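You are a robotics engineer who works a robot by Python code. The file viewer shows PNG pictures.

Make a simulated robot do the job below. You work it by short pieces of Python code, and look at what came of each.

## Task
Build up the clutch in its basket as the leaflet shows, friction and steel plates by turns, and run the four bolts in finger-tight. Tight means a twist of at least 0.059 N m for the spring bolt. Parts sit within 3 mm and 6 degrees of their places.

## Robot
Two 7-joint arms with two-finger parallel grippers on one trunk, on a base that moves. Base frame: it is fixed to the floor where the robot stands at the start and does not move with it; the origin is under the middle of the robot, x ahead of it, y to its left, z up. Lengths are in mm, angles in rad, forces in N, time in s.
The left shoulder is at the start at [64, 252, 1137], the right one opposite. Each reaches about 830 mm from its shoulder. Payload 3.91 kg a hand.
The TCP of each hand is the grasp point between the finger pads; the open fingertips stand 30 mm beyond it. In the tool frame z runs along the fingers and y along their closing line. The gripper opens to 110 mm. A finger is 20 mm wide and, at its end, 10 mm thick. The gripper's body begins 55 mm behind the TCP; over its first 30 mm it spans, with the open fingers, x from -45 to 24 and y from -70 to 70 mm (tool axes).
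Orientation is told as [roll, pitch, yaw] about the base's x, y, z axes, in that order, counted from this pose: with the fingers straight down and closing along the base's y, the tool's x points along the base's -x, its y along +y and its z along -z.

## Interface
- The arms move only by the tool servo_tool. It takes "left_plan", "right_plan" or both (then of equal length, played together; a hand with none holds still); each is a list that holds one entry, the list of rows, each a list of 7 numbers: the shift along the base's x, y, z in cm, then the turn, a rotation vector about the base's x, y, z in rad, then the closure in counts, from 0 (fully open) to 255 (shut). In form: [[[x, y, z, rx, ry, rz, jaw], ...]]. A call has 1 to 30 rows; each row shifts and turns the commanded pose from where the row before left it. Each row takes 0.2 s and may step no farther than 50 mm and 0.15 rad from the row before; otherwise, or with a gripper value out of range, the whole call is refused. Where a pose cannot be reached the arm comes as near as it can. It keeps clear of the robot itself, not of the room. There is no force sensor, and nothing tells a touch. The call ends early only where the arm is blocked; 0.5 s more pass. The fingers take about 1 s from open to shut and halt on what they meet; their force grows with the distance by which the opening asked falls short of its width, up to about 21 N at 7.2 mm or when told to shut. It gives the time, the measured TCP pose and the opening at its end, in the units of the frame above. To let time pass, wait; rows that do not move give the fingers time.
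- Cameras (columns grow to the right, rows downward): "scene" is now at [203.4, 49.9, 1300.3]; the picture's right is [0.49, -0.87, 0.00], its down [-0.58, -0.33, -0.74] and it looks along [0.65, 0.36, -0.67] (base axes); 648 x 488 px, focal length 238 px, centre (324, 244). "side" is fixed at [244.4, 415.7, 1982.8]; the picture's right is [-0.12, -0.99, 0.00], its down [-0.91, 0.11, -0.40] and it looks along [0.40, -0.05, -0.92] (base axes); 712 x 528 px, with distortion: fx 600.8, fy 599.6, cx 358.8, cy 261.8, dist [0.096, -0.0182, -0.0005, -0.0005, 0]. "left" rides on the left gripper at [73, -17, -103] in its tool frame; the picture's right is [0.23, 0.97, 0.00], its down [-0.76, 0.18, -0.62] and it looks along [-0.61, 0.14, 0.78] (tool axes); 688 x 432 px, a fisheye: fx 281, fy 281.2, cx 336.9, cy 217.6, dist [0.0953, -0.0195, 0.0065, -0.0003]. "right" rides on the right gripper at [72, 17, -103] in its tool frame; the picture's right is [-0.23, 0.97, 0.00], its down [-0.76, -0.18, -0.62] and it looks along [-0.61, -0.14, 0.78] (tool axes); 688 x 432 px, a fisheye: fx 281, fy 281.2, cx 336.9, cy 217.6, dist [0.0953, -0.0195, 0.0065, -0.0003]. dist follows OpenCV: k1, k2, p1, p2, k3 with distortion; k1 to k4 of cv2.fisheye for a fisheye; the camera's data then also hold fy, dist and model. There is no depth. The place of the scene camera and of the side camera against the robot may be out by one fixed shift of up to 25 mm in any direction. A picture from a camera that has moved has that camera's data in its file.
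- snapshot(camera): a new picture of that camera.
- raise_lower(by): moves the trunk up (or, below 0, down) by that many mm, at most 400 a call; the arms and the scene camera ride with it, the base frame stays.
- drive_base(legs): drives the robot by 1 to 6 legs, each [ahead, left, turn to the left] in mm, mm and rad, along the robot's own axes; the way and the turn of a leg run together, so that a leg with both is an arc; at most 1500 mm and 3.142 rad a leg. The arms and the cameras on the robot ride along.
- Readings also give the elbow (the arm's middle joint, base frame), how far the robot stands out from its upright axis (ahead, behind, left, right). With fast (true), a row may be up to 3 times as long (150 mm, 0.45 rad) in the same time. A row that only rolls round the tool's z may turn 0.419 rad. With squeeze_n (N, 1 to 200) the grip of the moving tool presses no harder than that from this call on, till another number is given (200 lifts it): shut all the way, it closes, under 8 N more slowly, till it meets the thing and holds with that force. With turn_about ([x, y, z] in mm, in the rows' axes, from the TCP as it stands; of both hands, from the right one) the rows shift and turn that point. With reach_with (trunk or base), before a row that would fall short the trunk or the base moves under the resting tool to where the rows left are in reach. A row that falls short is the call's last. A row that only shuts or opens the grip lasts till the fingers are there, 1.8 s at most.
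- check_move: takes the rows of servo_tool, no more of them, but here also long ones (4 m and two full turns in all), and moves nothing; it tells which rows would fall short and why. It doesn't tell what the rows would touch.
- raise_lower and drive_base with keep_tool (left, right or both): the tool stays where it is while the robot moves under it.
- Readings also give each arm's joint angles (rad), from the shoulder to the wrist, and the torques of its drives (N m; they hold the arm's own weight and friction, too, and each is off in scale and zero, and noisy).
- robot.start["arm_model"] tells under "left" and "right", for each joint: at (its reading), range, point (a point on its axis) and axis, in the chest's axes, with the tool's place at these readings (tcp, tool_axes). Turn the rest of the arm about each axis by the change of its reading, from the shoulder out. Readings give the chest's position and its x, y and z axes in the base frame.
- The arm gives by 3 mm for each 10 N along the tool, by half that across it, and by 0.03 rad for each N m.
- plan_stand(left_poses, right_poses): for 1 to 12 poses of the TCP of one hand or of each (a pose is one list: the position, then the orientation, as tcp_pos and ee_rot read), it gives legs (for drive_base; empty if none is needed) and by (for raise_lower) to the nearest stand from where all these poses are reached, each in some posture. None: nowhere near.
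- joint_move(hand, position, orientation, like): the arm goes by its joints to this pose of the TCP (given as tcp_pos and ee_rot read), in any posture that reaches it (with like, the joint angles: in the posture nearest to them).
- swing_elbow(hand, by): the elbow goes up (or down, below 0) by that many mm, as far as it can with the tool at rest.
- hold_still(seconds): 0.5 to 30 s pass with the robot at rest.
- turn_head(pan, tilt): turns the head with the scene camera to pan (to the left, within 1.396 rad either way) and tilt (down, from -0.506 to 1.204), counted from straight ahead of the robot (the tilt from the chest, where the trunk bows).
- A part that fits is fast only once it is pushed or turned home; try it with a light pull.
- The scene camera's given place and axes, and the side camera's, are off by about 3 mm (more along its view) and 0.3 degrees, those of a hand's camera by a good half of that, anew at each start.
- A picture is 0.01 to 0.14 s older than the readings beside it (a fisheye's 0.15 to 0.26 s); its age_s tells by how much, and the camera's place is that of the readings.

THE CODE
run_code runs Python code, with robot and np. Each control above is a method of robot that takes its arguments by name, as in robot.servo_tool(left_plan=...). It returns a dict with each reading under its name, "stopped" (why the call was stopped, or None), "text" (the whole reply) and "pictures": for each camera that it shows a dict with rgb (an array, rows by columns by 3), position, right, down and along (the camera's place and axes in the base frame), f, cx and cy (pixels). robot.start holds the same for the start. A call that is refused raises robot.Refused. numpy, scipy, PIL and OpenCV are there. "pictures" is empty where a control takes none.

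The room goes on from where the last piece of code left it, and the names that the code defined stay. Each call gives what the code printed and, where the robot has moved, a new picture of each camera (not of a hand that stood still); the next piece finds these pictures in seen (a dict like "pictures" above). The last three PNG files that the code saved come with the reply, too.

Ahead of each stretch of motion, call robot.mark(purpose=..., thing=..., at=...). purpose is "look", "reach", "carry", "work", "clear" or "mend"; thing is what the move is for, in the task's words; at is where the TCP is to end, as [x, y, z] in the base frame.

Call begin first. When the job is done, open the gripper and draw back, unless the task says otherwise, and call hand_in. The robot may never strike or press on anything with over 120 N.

Request:
begin()

```text
The code runs in /workdir/runs/start0.
clock: 0.0
left_tcp_pos: [312.6, 299.0, 1231.4]
left_ee_rot: [0.001, 0.001, -0.001]
left_opening: 109.9
left_joint angles: [0.321, 2.152, 0.866, 2.065, -0.724, 1.787, -2.243]
left_joint torques: [7.3, 7.59, 5.17, -4.61, 0.05, 0.1, -0.03]
left_elbow: [112.6, 518.1, 1333.2]
right_tcp_pos: [431.8, -24.8, 1206.4]
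right_ee_rot: [0.001, 0.0, 0.001]
right_opening: 109.9
right_joint angles: [2.382, 0.213, -1.204, 1.527, -1.22, 2.002, -1.686]
right_joint torques: [21.57, -0.16, 11.77, -1.84, 0.19, -0.08, -0.02]
right_elbow: [374.7, -294.7, 1257.2]
trunk travel left (down, up): [-400.0, 114.0]
robot x, y, heading: [-1.6, 0.9, -0.0]
stands out: [480.0, 291.0, 596.0, 366.0]
chest position: [46.5, -0.7, 1146.2]
chest axes: [[0.8926, 0.0, -0.4508], [0.0, 1.0, 0.0], [0.4508, 0.0, 0.8926]]
head pan, tilt: [0.51, 0.731]
at 0 s; pictures: scene, right, left, side
```

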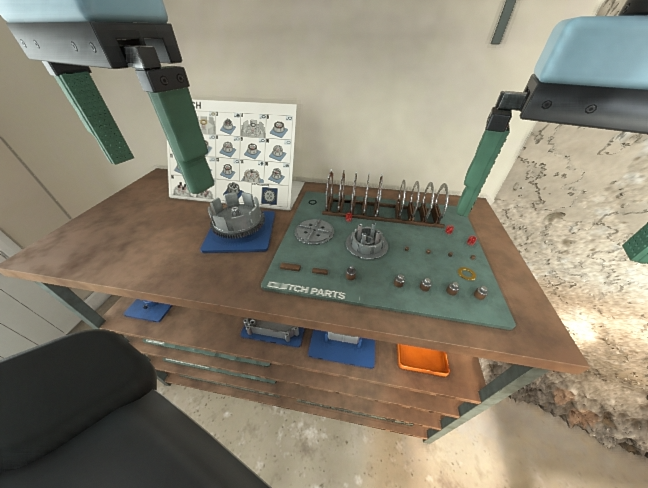

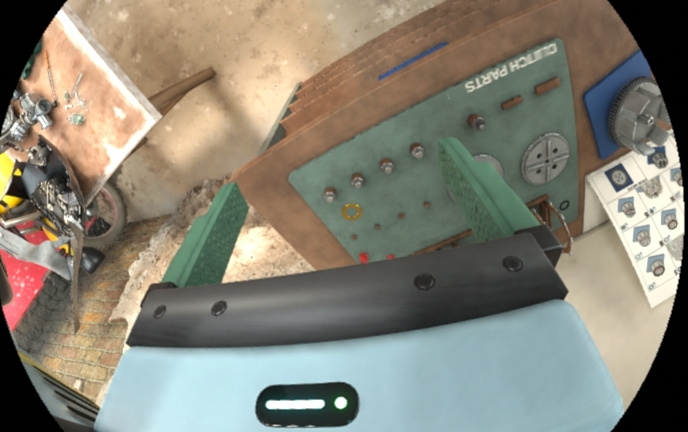

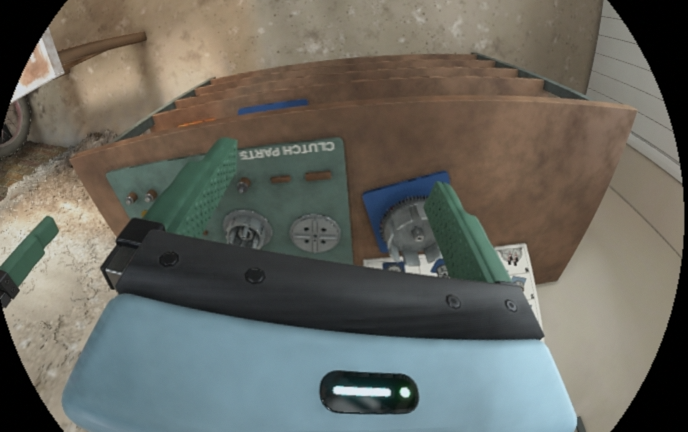

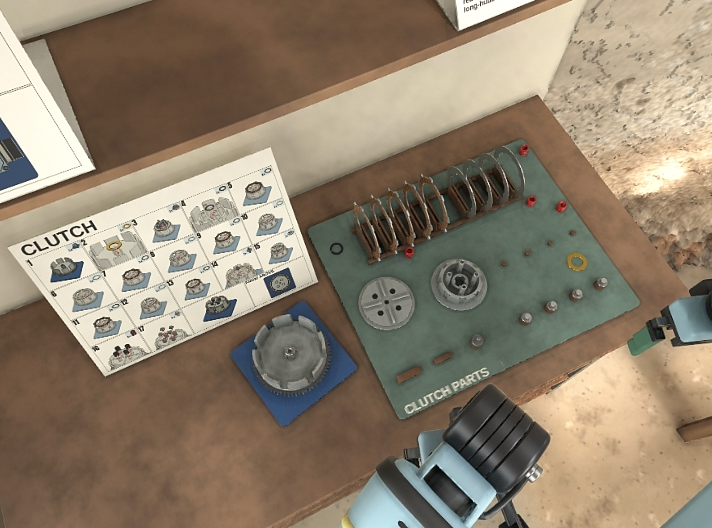

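```python
from PIL import Image
import cv2, os, json
print(os.getcwd(), os.listdir('.'))
S=robot.start
print(S.keys())
for k,v in S['pictures'].items():
    print(k,{a:b for a,b in v.items() if a!='rgb'})
print(S['arm_model'])
print(S['text'])
def crop(rgb,x0,y0,x1,y1,s,name,interp=cv2.INTER_CUBIC):
    im=cv2.resize(np.ascontiguousarray(rgb[y0:y1,x0:x1]),None,fx=s,fy=s,interpolation=interp)
    Image.fromarray(im).save(name)
crop(S['pictures']['side']['rgb'],0,140,330,390,4,'a.png')
crop(S['pictures']['side']['rgb'],300,120,660,430,4,'b.png')
crop(S['pictures']['scene']['rgb'],160,90,320,260,7,'c.png')
```

```text
/workdir/runs/start0 ['now.json', '.link', '.new', '.mark', '.shown', 'printed.txt', 'pics']
dict_keys(['stopped', 'text', 'clock', 'left_tcp_pos', 'left_ee_rot', 'left_opening', 'left_joint angles', 'left_joint torques', 'left_elbow', 'right_tcp_pos', 'right_ee_rot', 'right_opening', 'right_joint angles', 'right_joint torques', 'right_elbow', 'trunk travel left (down, up)', 'robot x, y, heading', 'stands out', 'chest position', 'chest axes', 'head pan, tilt', 'pictures', 'arm_model'])
scene {'position': array([ 203.4,   49.9, 1300.3]), 'right': array([ 0.4878, -0.8729,  0.    ]), 'down': array([-0.5835, -0.3261, -0.7438]), 'along': array([ 0.6493,  0.3629, -0.6684]), 'f': 238.3, 'cx': 324.0, 'cy': 244.0, 'age_s': 0.029}
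right {'position': array([ 358.5,   -7. , 1311.5]), 'right': array([2.277e-01, 9.737e-01, 5.000e-04]), 'down': array([ 0.7622, -0.1785,  0.6222]), 'along': array([ 0.606 , -0.1413, -0.7828]), 'f': 281.0, 'cx': 336.9, 'cy': 217.6, 'fy': 281.2, 'dist': array([ 0.0953, -0.0195,  0.0065, -0.0003]), 'model': 'fisheye', 'age_s': 0.229}
left {'position': array([ 239.7,  283.2, 1333.4]), 'right': array([-2.283e-01,  9.736e-01, -1.000e-04]), 'down': array([0.762 , 0.1787, 0.6225]), 'along': array([ 0.6061,  0.142 , -0.7827]), 'f': 281.0, 'cx': 336.9, 'cy': 217.6, 'fy': 281.2, 'dist': array([ 0.0953, -0.0195,  0.0065, -0.0003]), 'model': 'fisheye', 'age_s': 0.257}
side {'position': array([ 244.4,  415.7, 1982.8]), 'right': array([-0.1237, -0.9923,  0.    ]), 'down': array([-0.9089,  0.1133, -0.4014]), 'along': array([ 0.3983, -0.0496, -0.9159]), 'f': 600.8, 'cx': 358.8, 'cy': 261.8, 'fy': 599.6, 'dist': array([ 0.096 , -0.0182, -0.0005, -0.0005,  0.    ]), 'model': 'radial', 'age_s': 0.032}
{'left': {'at': [0.32079, 2.15147, 0.86603, 2.06438, -0.72449, 1.78652, -2.24292], 'range': [[-1.15192, 2.96706], [-0.40143, 2.56563], [-2.56563, 2.56563], [0.03491, 2.51327], [-2.86234, 2.86234], [-2.00713, 2.00713], [-3.00197, 3.00197]], 'point': [[20.0, 182.0, 0.0], [20.0, 252.0, 0.0], [2.7, 335.5, 52.0], [-25.1, 517.7, 197.5], [20.1, 458.7, 268.5], [113.3, 299.1, 365.8], [138.1, 299.1, 316.7]], 'axis': [[0.0, -1.0, 0.0], [0.949, 0.0, 0.3153], [0.173, -0.8361, -0.5206], [0.8937, 0.3554, -0.2738], [-0.4465, 0.7642, -0.4654], [0.6983, 0.6228, 0.3528], [-0.4509, 0.0, 0.8926]], 'slides': [False, False, False, False, False, False, False], 'tcp': [199.0, 299.1, 196.2], 'tool_axes': [[-0.8926, -0.0003, -0.4509], [-0.0002, 1.0, -0.0001], [0.4509, 0.0, -0.8926]]}, 'right': {'at': [2.38203, 0.21258, -1.20375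, 1.52786, -1.22068, 2.00207, -1.68529], 'range': [[-1.15192, 2.96706], [-0.40143, 2.56563], [-2.56563, 2.56563], [0.03491, 2.51327], [-2.86234, 2.86234], [-2.00713, 2.00713], [-3.00197, 3.00197]], 'point': [[20.0, -182.0, 0.0], [20.0, -252.0, 0.0], [87.2, -273.1, 70.8], [240.3, -294.8, 247.6], [251.2, -213.6, 309.6], [231.2, -25.1, 397.3], [256.0, -25.1, 348.3]], 'axis': [[0.0, -1.0, 0.0], [0.7251, 0.0, -0.6886], [0.6731, -0.211, 0.7088], [-0.729, -0.3508, 0.5878], [-0.0957, 0.9025, 0.4199], [-0.8867, 0.1144, -0.4479], [0.4509, 0.0, -0.8926]], 'slides': [False, False, False, False, False, False, False], 'tcp': [316.9, -25.1, 227.8], 'tool_axes': [[-0.8926, 0.0001, -0.4509], [0.0, 1.0, 0.0001], [0.4509, 0.0, -0.8926]]}}
clock: 0.0
left_tcp_pos: [312.6, 299.0, 1231.4]
left_ee_rot: [0.001, 0.001, -0.001]
left_opening: 109.9
left_joint angles: [0.321, 2.152, 0.866, 2.065, -0.724, 1.787, -2.243]
left_joint torques: [7.3, 7.59, 5.17, -4.61, 0.05, 0.1, -0.03]
left_elbow: [112.6, 518.1, 1333.2]
right_tcp_pos: [431.8, -24.8, 1206.4]
right_ee_rot: [0.001, 0.0, 0.001]
right_opening: 109.9
right_joint angles: [2.382, 0.213, -1.204, 1.527, -1.22, 2.002, -1.686]
right_joint torques: [21.57, -0.16, 11.77, -1.84, 0.19, -0.08, -0.02]
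right_elbow: [374.7, -294.7, 1257.2]
trunk travel left (down, up): [-400.0, 114.0]
robot x, y, heading: [-1.6, 0.9, -0.0]
stands out: [480.0, 291.0, 596.0, 366.0]
chest position: [46.5, -0.7, 1146.2]
chest axes: [[0.8926, 0.0, -0.4508], [0.0, 1.0, 0.0], [0.4508, 0.0, 0.8926]]
head pan, tilt: [0.51, 0.731]
at 0 s; pictures: a.png, b.png, c.png
```

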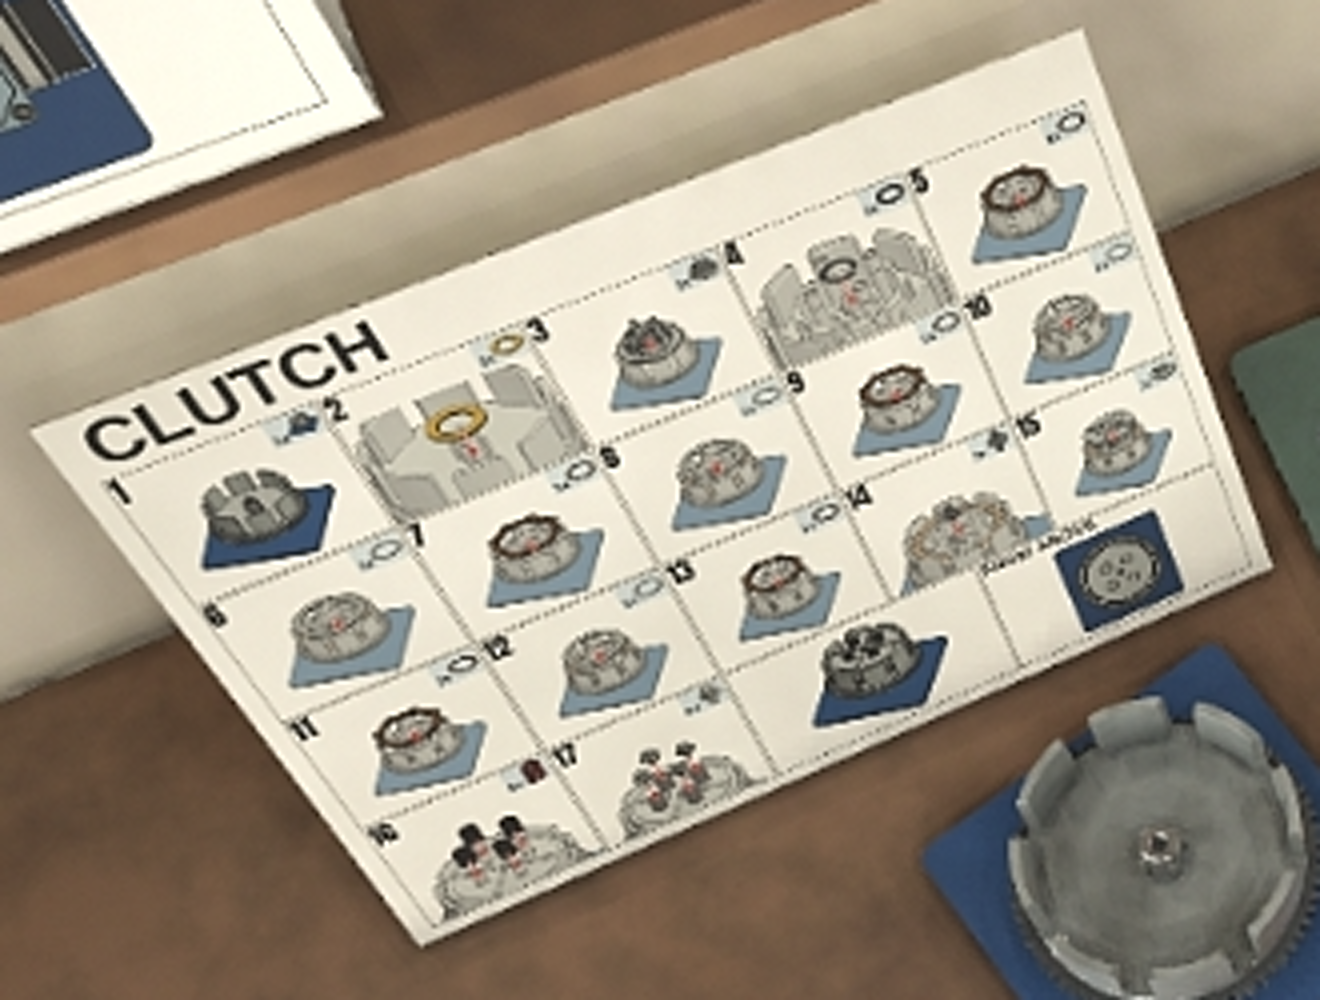

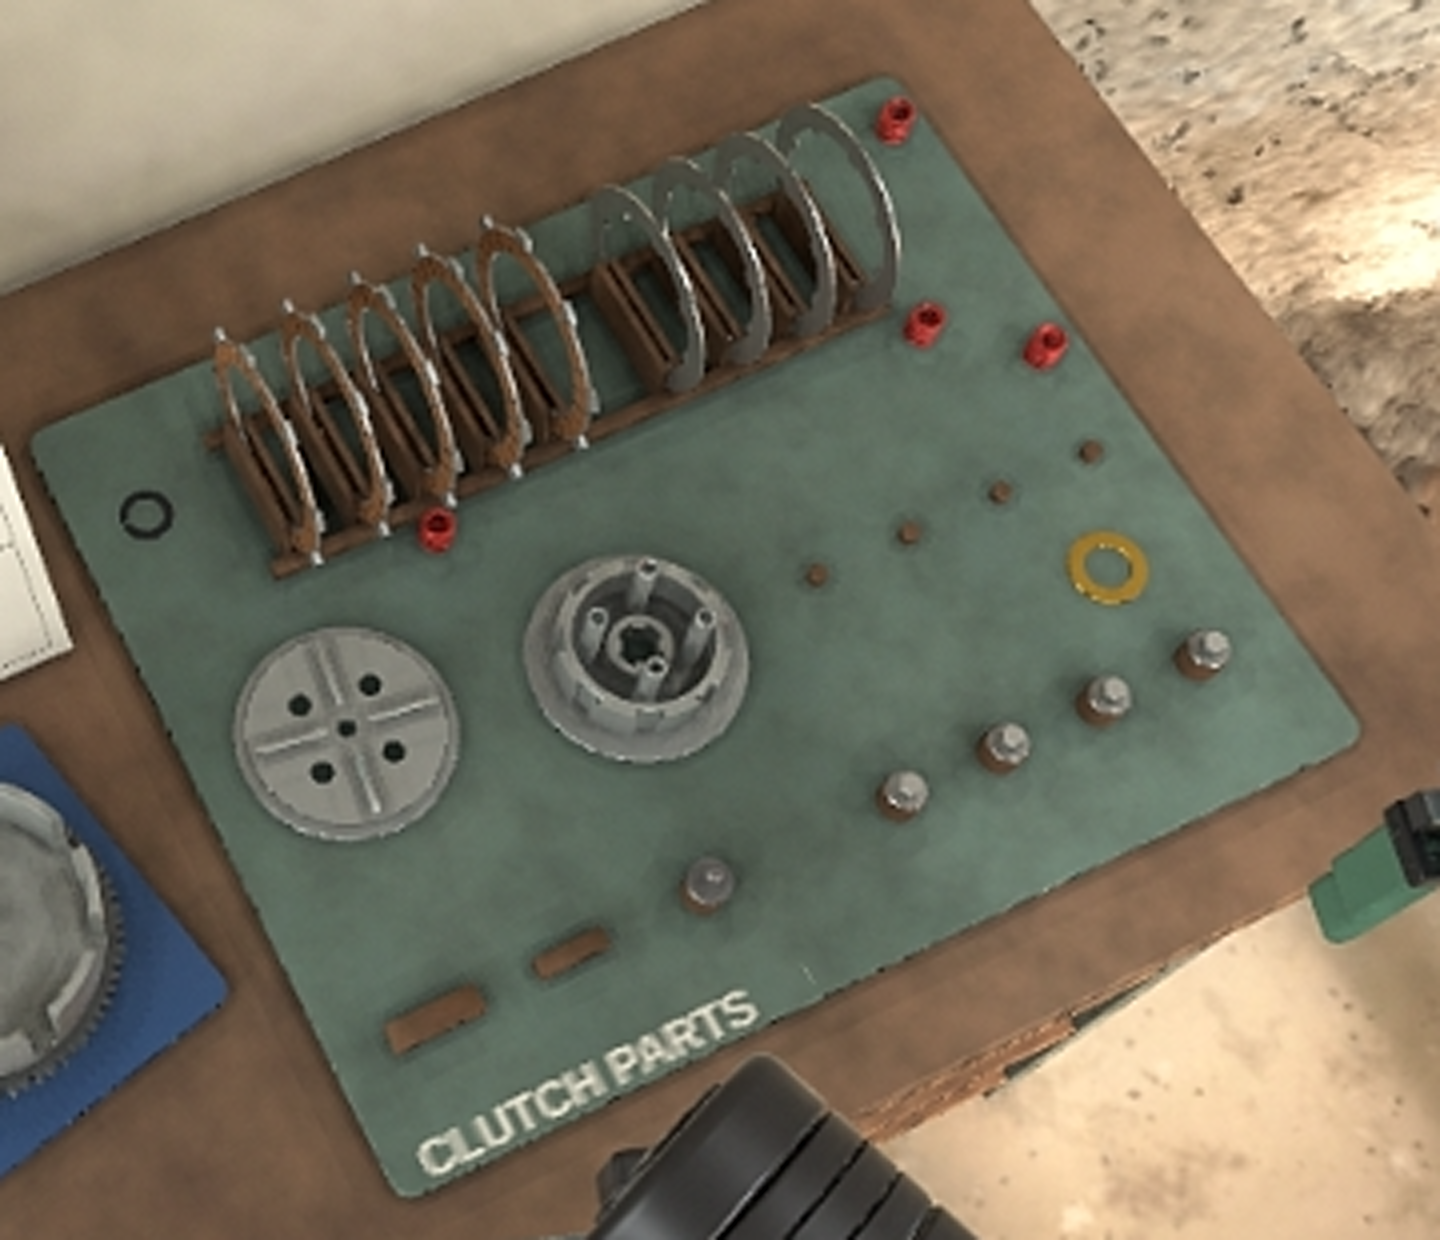

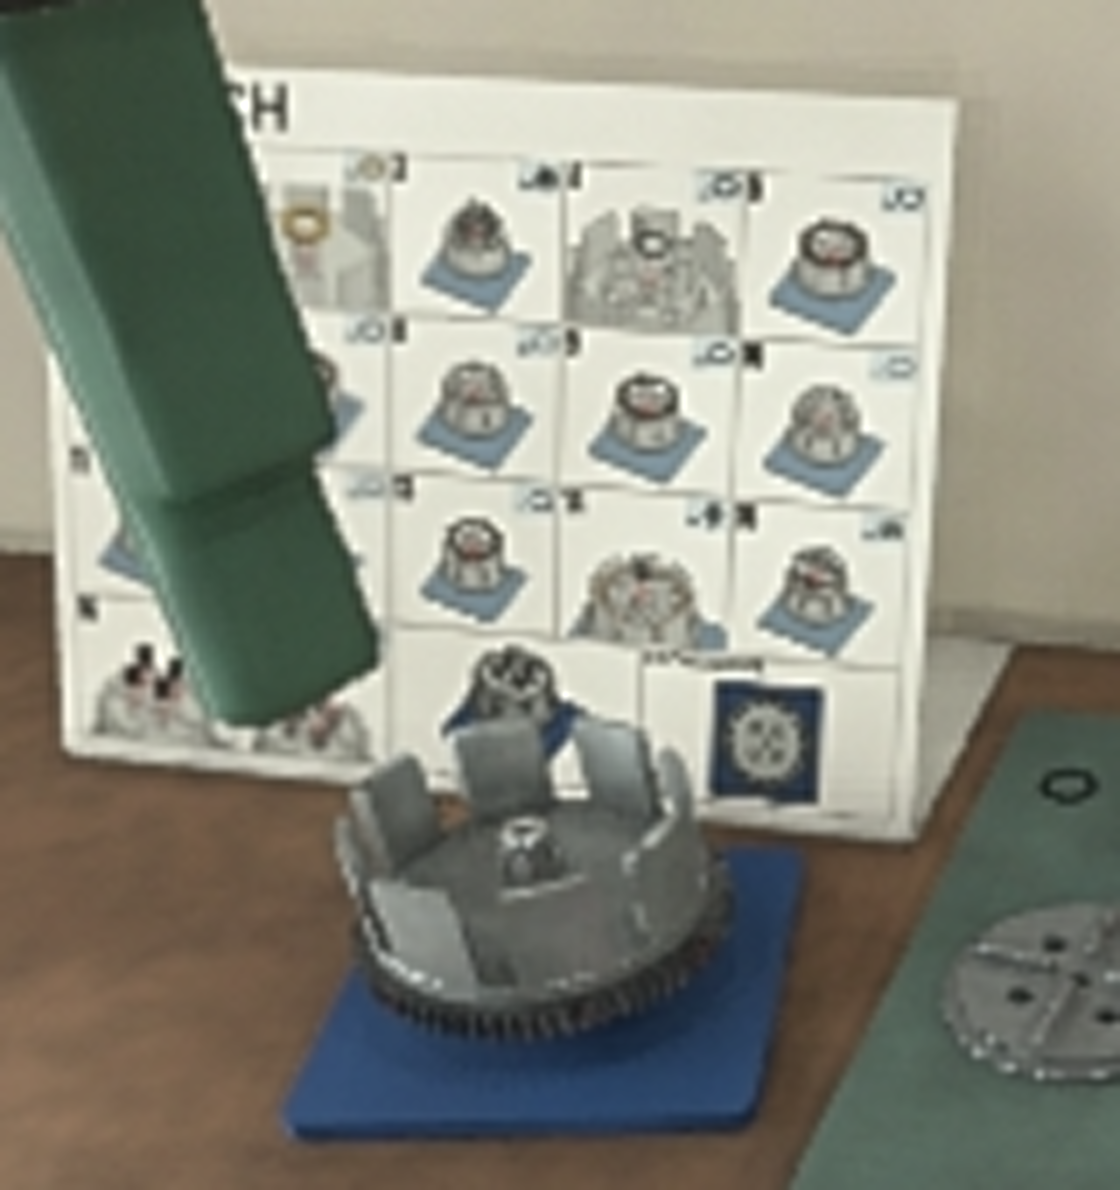

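```python
lib=r'''
import numpy as np, cv2
from PIL import Image
from scipy.spatial.transform import Rotation as Rot
from scipy.optimize import least_squares
def camR(c): return np.array([c['right'],c['down'],c['along']],float)
def proj(c,P):
    P=np.atleast_2d(np.asarray(P,float))
    q=(P-np.asarray(c['position']))@camR(c).T
    fx=c['f'];fy=c.get('fy',fx);m=c.get('model')
    if m=='fisheye':
        r=np.hypot(q[:,0],q[:,1]);th=np.arctan2(r,q[:,2]);k=c['dist']
        td=th*(1+k[0]*th**2+k[1]*th**4+k[2]*th**6+k[3]*th**8)
        s=td/np.maximum(r,1e-9);x=q[:,0]*s;y=q[:,1]*s
    else:
        x=q[:,0]/q[:,2];y=q[:,1]/q[:,2]
        if m=='radial':
            k1,k2,p1,p2,k3=c['dist'];r2=x*x+y*y;a=1+k1*r2+k2*r2**2+k3*r2**3
            x,y=x*a+2*p1*x*y+p2*(r2+2*x*x),y*a+p1*(r2+2*y*y)+2*p2*x*y
    return np.stack([fx*x+c['cx'],fy*y+c['cy']],1)
def ray(c,uv):
    uv=np.atleast_2d(np.asarray(uv,float))
    fx=c['f'];fy=c.get('fy',fx);m=c.get('model')
    x=(uv[:,0]-c['cx'])/fx;y=(uv[:,1]-c['cy'])/fy
    if m=='fisheye':
        td=np.hypot(x,y);th=td.copy();k=c['dist']
        for _ in range(20):
            f=th*(1+k[0]*th**2+k[1]*th**4+k[2]*th**6+k[3]*th**8)-td
            th=th-f/(1+3*k[0]*th**2+5*k[1]*th**4+7*k[2]*th**6+9*k[3]*th**8)
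        s=np.sin(th)/np.maximum(td,1e-9);d=np.stack([x*s,y*s,np.cos(th)],1)
    else:
        if m=='radial':
            k1,k2,p1,p2,k3=c['dist'];x0,y0=x.copy(),y.copy()
            for _ in range(30):
                r2=x*x+y*y;a=1+k1*r2+k2*r2**2+k3*r2**3
                x,y=(x0-2*p1*x*y-p2*(r2+2*x*x))/a,(y0-p1*(r2+2*y*y)-2*p2*x*y)/a
        d=np.stack([x,y,np.ones_like(x)],1)
    d=d@np.linalg.inv(camR(c)).T
    return d/np.linalg.norm(d,axis=1,keepdims=True)
def onz(c,uv,z):
    d=ray(c,uv);p=np.asarray(c['position'],float)
    return np.squeeze(p+d*((z-p[2])/d[:,2:3]))
def tri(obs):
    A=np.zeros((3,3));b=np.zeros(3)
    for c,uv in obs:
        d=ray(c,uv)[0];M=np.eye(3)-np.outer(d,d);A+=M;b+=M@np.asarray(c['position'])
    P=np.linalg.solve(A,b)
    r=least_squares(lambda P:np.concatenate([proj(c,P)[0]-uv for c,uv in obs]),P)
    return r.x,r.fun
def zoom(c,x0,y0,x1,y1,s,name=None,pts=None,lines=None,grid=10,gain=1.0,gamma=1.0):
    rgb=c['rgb'] if isinstance(c,dict) else c
    x0=max(0,int(x0));y0=max(0,int(y0));x1=min(rgb.shape[1],int(x1));y1=min(rgb.shape[0],int(y1))
    im=cv2.resize(np.ascontiguousarray(rgb[y0:y1,x0:x1]),None,fx=s,fy=s,interpolation=cv2.INTER_CUBIC)
    if gain!=1 or gamma!=1: im=np.clip(255*(im/255.)**gamma*gain,0,255).astype(np.uint8)
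    T=lambda p:((np.asarray(p,float)-[x0,y0]+0.5)*s-0.5)
    if grid:
        for x in range(-(-x0//grid)*grid,x1,grid):
            X=int(round(T([x,0])[0]));cv2.line(im,(X,0),(X,8),(255,255,0),1);cv2.putText(im,str(x),(X-12,20),0,0.38,(255,255,0),1)
        for y in range(-(-y0//grid)*grid,y1,grid):
            Y=int(round(T([0,y])[1]));cv2.line(im,(0,Y),(8,Y),(255,255,0),1);cv2.putText(im,str(y),(10,Y+4),0,0.38,(255,255,0),1)
    cols=[(255,0,0),(0,255,0),(0,160,255),(255,0,255),(255,255,0),(0,255,255)]
    if lines is not None:
        for i,l in enumerate(lines):
            cv2.polylines(im,[np.round(T(l)*16).astype(np.int32)],False,cols[i%6],1,cv2.LINE_AA,4)
    if pts is not None:
        for p in np.atleast_2d(pts):
            q=T(p);cv2.drawMarker(im,(int(round(q[0])),int(round(q[1]))),(255,0,255),0,9,1)
    if name: Image.fromarray(im).save(name)
    return im
def ortho(c,cx,cy,z,half,ppm,ang=0.0):
    n=int(2*half*ppm);g=(np.arange(n)+0.5)/ppm-half
    U,V=np.meshgrid(g,g)   # image right = -y', down = -x'
    ca,sa=np.cos(ang),np.sin(ang)
    X=cx+(-V)*ca-(-U)*sa;Y=cy+(-V)*sa+(-U)*ca
    uv=proj(c,np.stack([X.ravel(),Y.ravel(),np.full(X.size,z)],1)).reshape(n,n,2).astype(np.float32)
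    return cv2.remap(np.ascontiguousarray(c['rgb']),uv[...,0],uv[...,1],cv2.INTER_CUBIC)
def circ(C,r,n=90,R=None):
    t=np.linspace(0,2*np.pi,n+1);p=np.stack([r*np.cos(t),r*np.sin(t),0*t],1)
    if R is not None:p=p@np.asarray(R).T
    return np.asarray(C,float)+p
R0=np.diag([-1.,1,-1])
def toolR(rpy): return Rot.from_euler('xyz',rpy).as_matrix()@R0
def rpyOf(R): return Rot.from_matrix(R@R0.T).as_euler('xyz')
'''
open('lib.py','w').write(lib)
exec(lib)
np.set_printoptions(precision=2,suppress=True,linewidth=160)
P0=S['pictures']
zoom(P0['right'],280,30,688,280,4,'a.png',grid=20)
zoom(P0['left'],90,120,490,290,4,'b.png',grid=20)
zoom(P0['scene'],190,150,530,340,5,'c.png',grid=20)
```

```text
at 0 s; pictures: a.png, b.png, c.png
```

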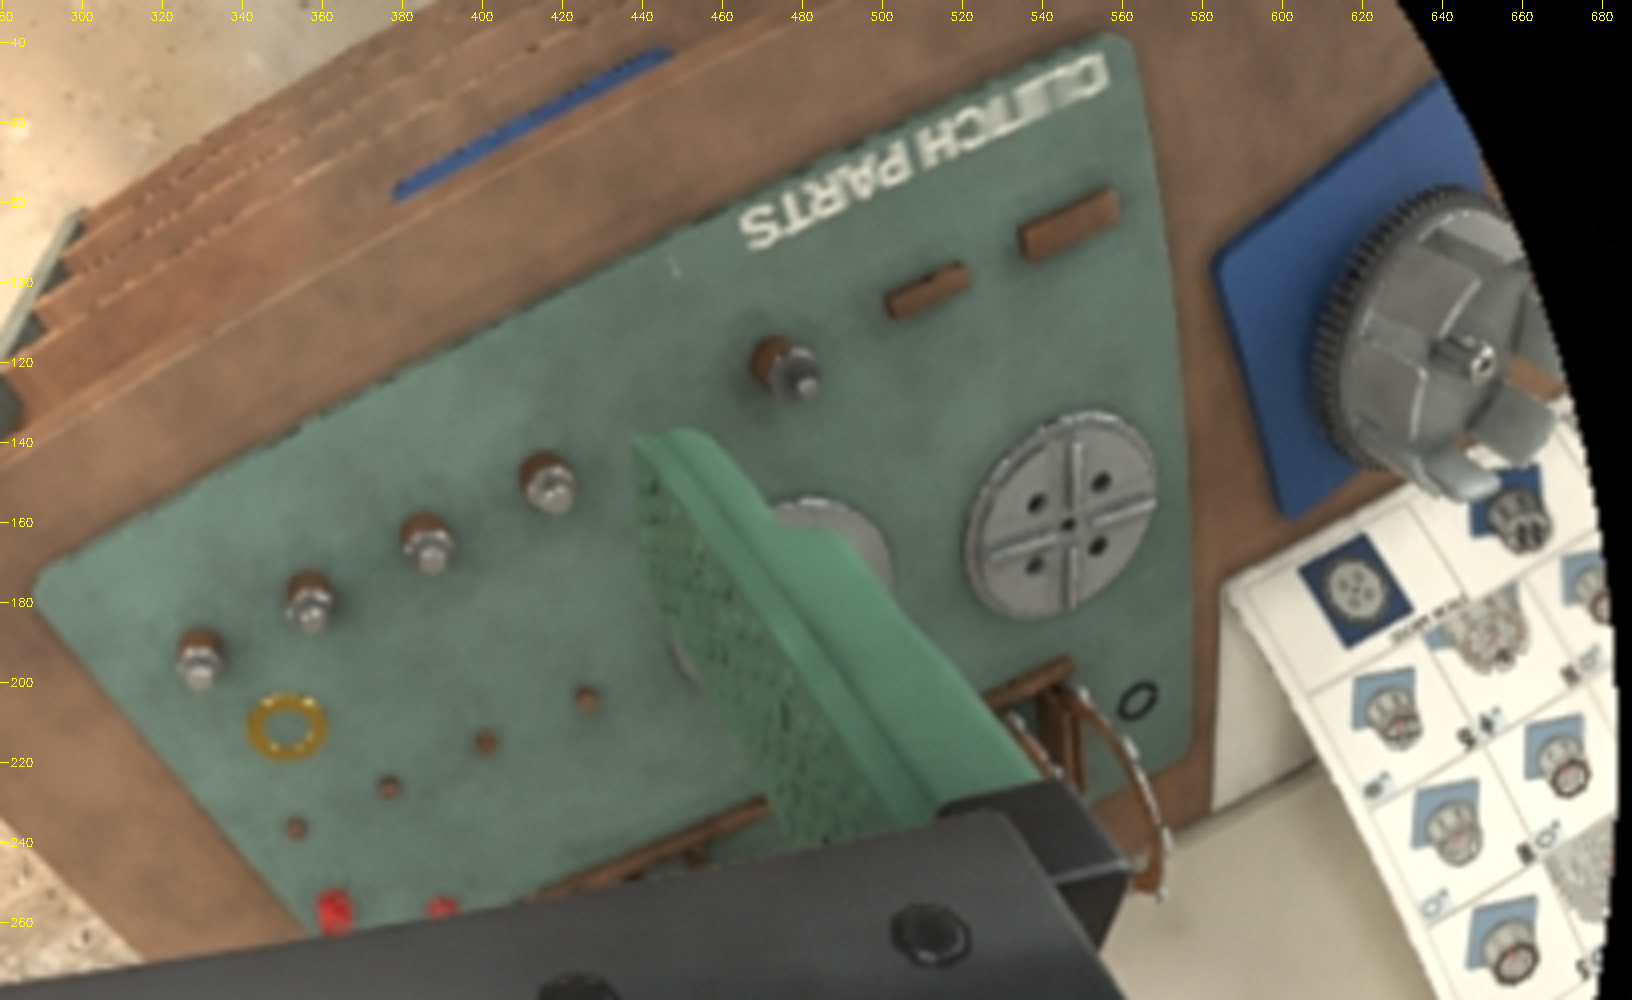

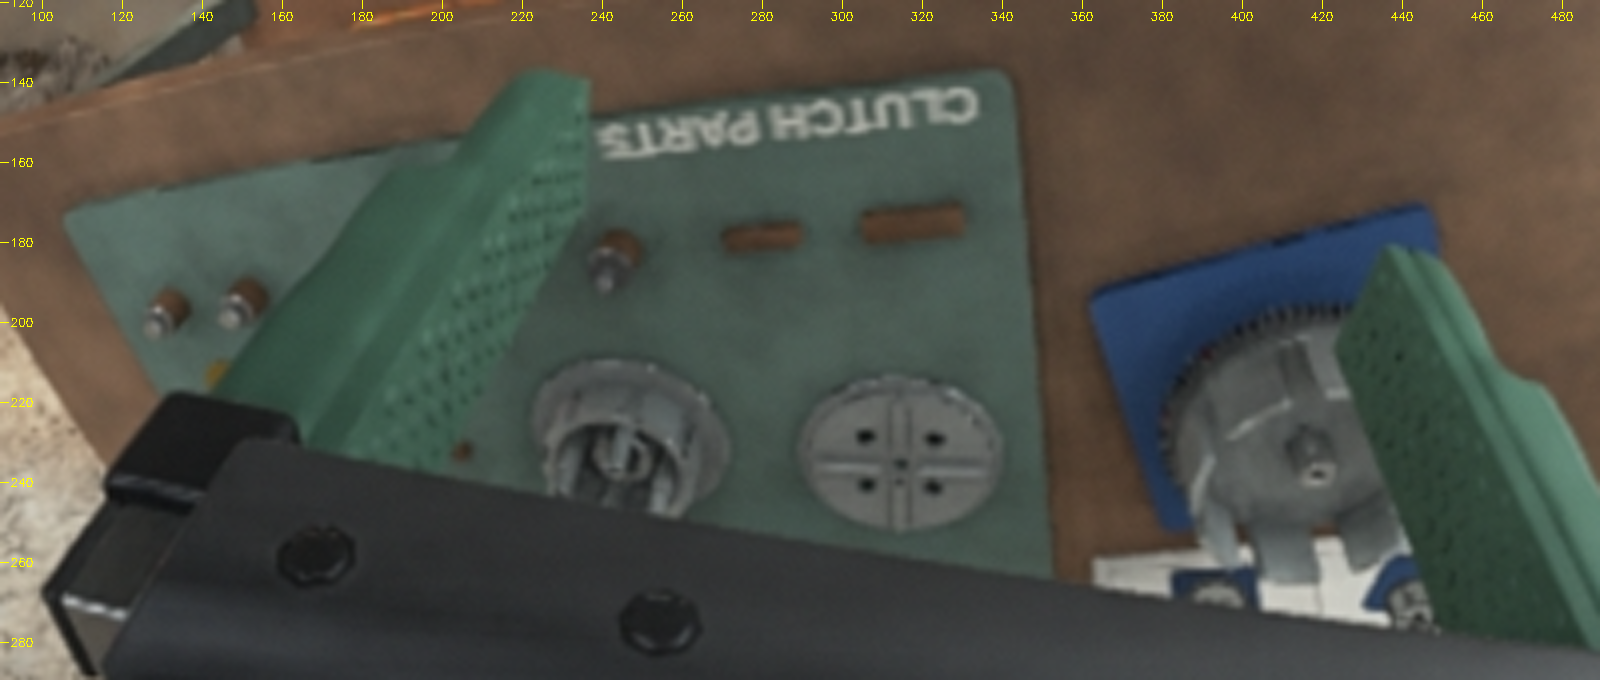

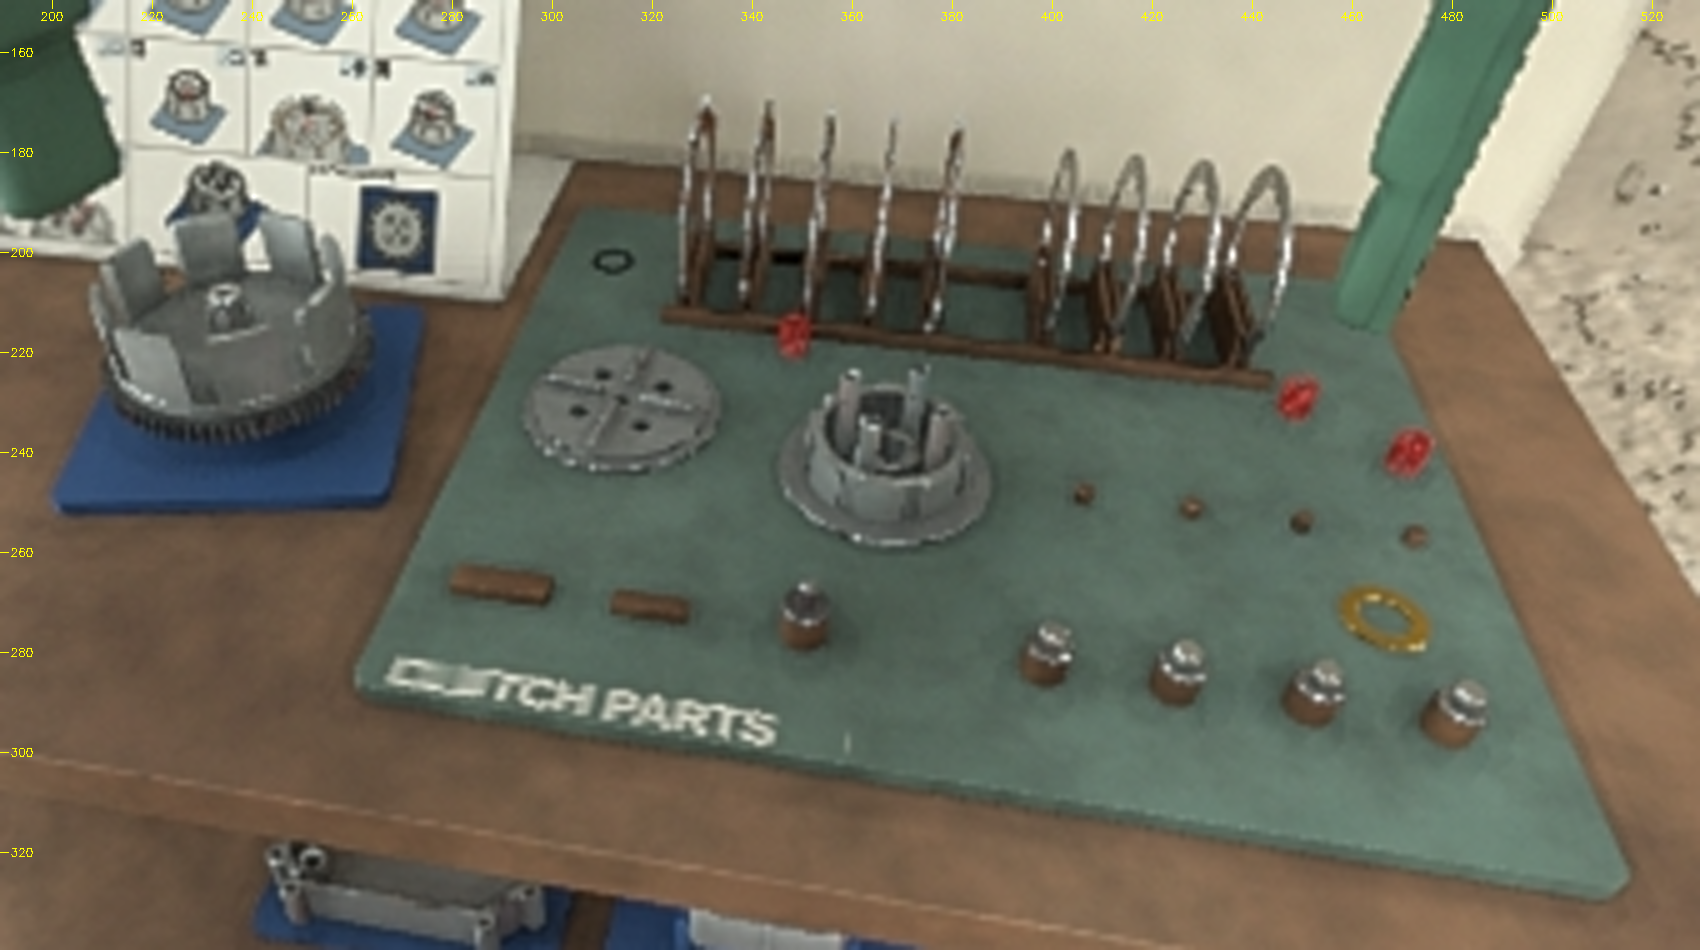

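```python
def uvz(p,x0,y0,s): return (np.array(p,float)+0.5)/s-0.5+[x0,y0]
ob={}
def add(cam,x0,y0,s,d):
    for k,p in d.items(): ob.setdefault(k,[]).append((cam,uvz(p,x0,y0,s)))
add('right',280,30,4,dict(pp=(1068,525),hNR=(1037,503),hNL=(1101,482),hFL=(1097,545),hFR=(1035,566),push=(806,383),b1=(556,497),b2=(432,558),b3=(312,617),b4=(199,676),wash=(287,727),ring=(1136,701),p1=(587,699),p2=(486,743),p3=(389,787),p4=(296,828),shaft=(1482,362)))
add('left',90,120,4,dict(pp=(901,464),hNR=(865,436),hNL=(934,439),hFL=(933,487),hFR=(866,485),push=(605,284),b3=(231,318),b4=(155,325),p1=(462,451),shaft=(1318,472)))
add('scene',190,150,5,dict(pp=(622,399),hFL=(603,374),hFR=(663,386),hNR=(640,426),hNL=(578,411),push=(808,587),b1=(1054,632),b2=(1187,651),b3=(1325,670),b4=(1469,690),wash=(1385,619),ring=(613,262),p1=(1084,492),p2=(1191,507),p3=(1302,521),p4=(1414,536),shaft=(224,291)))
add('side',300,120,4,dict(pp=(346,728),hFL=(299,705),hFR=(370,684),hNR=(393,751),hNL=(322,772),push=(713,877),b1=(907,786),b2=(1010,738),b3=(1112,690),b4=(1212,643),wash=(1107,567),ring=(146,515),p1=(817,575),p2=(909,532),p3=(1000,491),p4=(1091,450)))
add('side',0,140,4,dict(shaft=(1159,848)))
keys=list(ob)
def adj(c,dp,dr):
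    c=dict(c);R=Rot.from_rotvec(dr).as_matrix()
    c['position']=np.asarray(c['position'])+dp
    for a in('right','down','along'):c[a]=R@np.asarray(c[a])
    return c
cn=['scene','side','left','right']
X0=np.array([tri([(P0[c],uv) for c,uv in ob[k]])[0] for k in keys])
def cams(x):
    return {c:adj(P0[c],x[3+6*i:6+6*i]+(x[:3] if i<2 else 0),x[6+6*i:9+6*i]) for i,c in enumerate(cn)}
def res(x):
    C=cams(x);X=x[27:].reshape(-1,3);r=[x[:3]/15]
    for i in range(4):
        s=1 if i<2 else .55
        r+=[x[3+6*i:6+6*i]/(2*s),x[6+6*i:9+6*i]/(0.0035*s)]
    for k,p in zip(keys,X):
        for c,uv in ob[k]: r.append((proj(C[c],p)[0]-uv)/0.35)
    return np.concatenate(r)
r=least_squares(res,np.r_[np.zeros(27),X0.ravel()])
print(r.x[:3]);print(r.x[3:27].reshape(4,6)*[1,1,1,1000,1000,1000]);print(np.sqrt(np.mean(r.fun**2)))
PT=dict(zip(keys,r.x[27:].reshape(-1,3)))
for k in keys:print(k,PT[k])
C0=cams(r.x)
```

```text
[ 1.42  7.09 -0.6 ]
[[-3.3  -0.21  1.46 -2.91 -2.23 -2.48]
 [ 3.33  0.34 -1.47  4.25 -4.27  3.98]
 [-1.02  0.22  1.19  1.55 -0.74 -1.03]
 [ 1.02 -0.26 -1.18 -2.28  0.19  0.88]]
0.620299550995748
pp [637.48 328.91 895.01]
hNR [622.65 308.07 895.24]
hNL [616.39 343.15 895.55]
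hFL [651.86 349.52 894.18]
hFR [657.93 314.08 894.81]
push [537.85 175.52 919.5 ]
b1 [572.87  75.24 910.16]
b2 [590.3   22.83 909.99]
b3 [608.   -29.77 910.03]
b4 [626.8  -83.1  908.13]
wash [679.87 -54.9  885.23]
ring [765.9  412.01 886.05]
p1 [690.45  87.58 891.34]
p2 [708.16  37.68 889.4 ]
p3 [725.17 -12.24 888.92]
p4 [742.3  -62.34 887.99]
shaft [545.42 514.08 955.12]
at 0 s; pictures: none, as the robot has not moved
```

```python
ang=np.arctan2(*(PT['b4']-PT['b1'])[[1,0]])+np.pi/2
print(np.degrees(ang))
def ortho_g(c,cx,cy,z,half,ppm,ang=0,name=None,step=20):
    im=ortho(c,cx,cy,z,half,ppm,ang).copy();n=im.shape[0]
    for k in range(-int(half//step),int(half//step)+1):
        p=int(round((k*step+half)*ppm))
        cv2.line(im,(p,0),(p,8),(255,255,0),1);cv2.putText(im,str(-k*step),(p-10,20),0,0.38,(255,255,0),1)
        cv2.line(im,(0,p),(8,p),(255,255,0),1);cv2.putText(im,str(-k*step),(10,p+4),0,0.38,(255,255,0),1)
    if name:Image.fromarray(im).save(name)
    return im
ortho_g(C0['side'],700,170,884,300,2.5,ang,'a.png')
zoom(C0['side'],225,295,365,430,9,'b.png')
zoom(C0['side'],350,245,500,340,10,'c.png')
```

```text
18.80690263059115
at 0 s; pictures: a.png, b.png, c.png
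```

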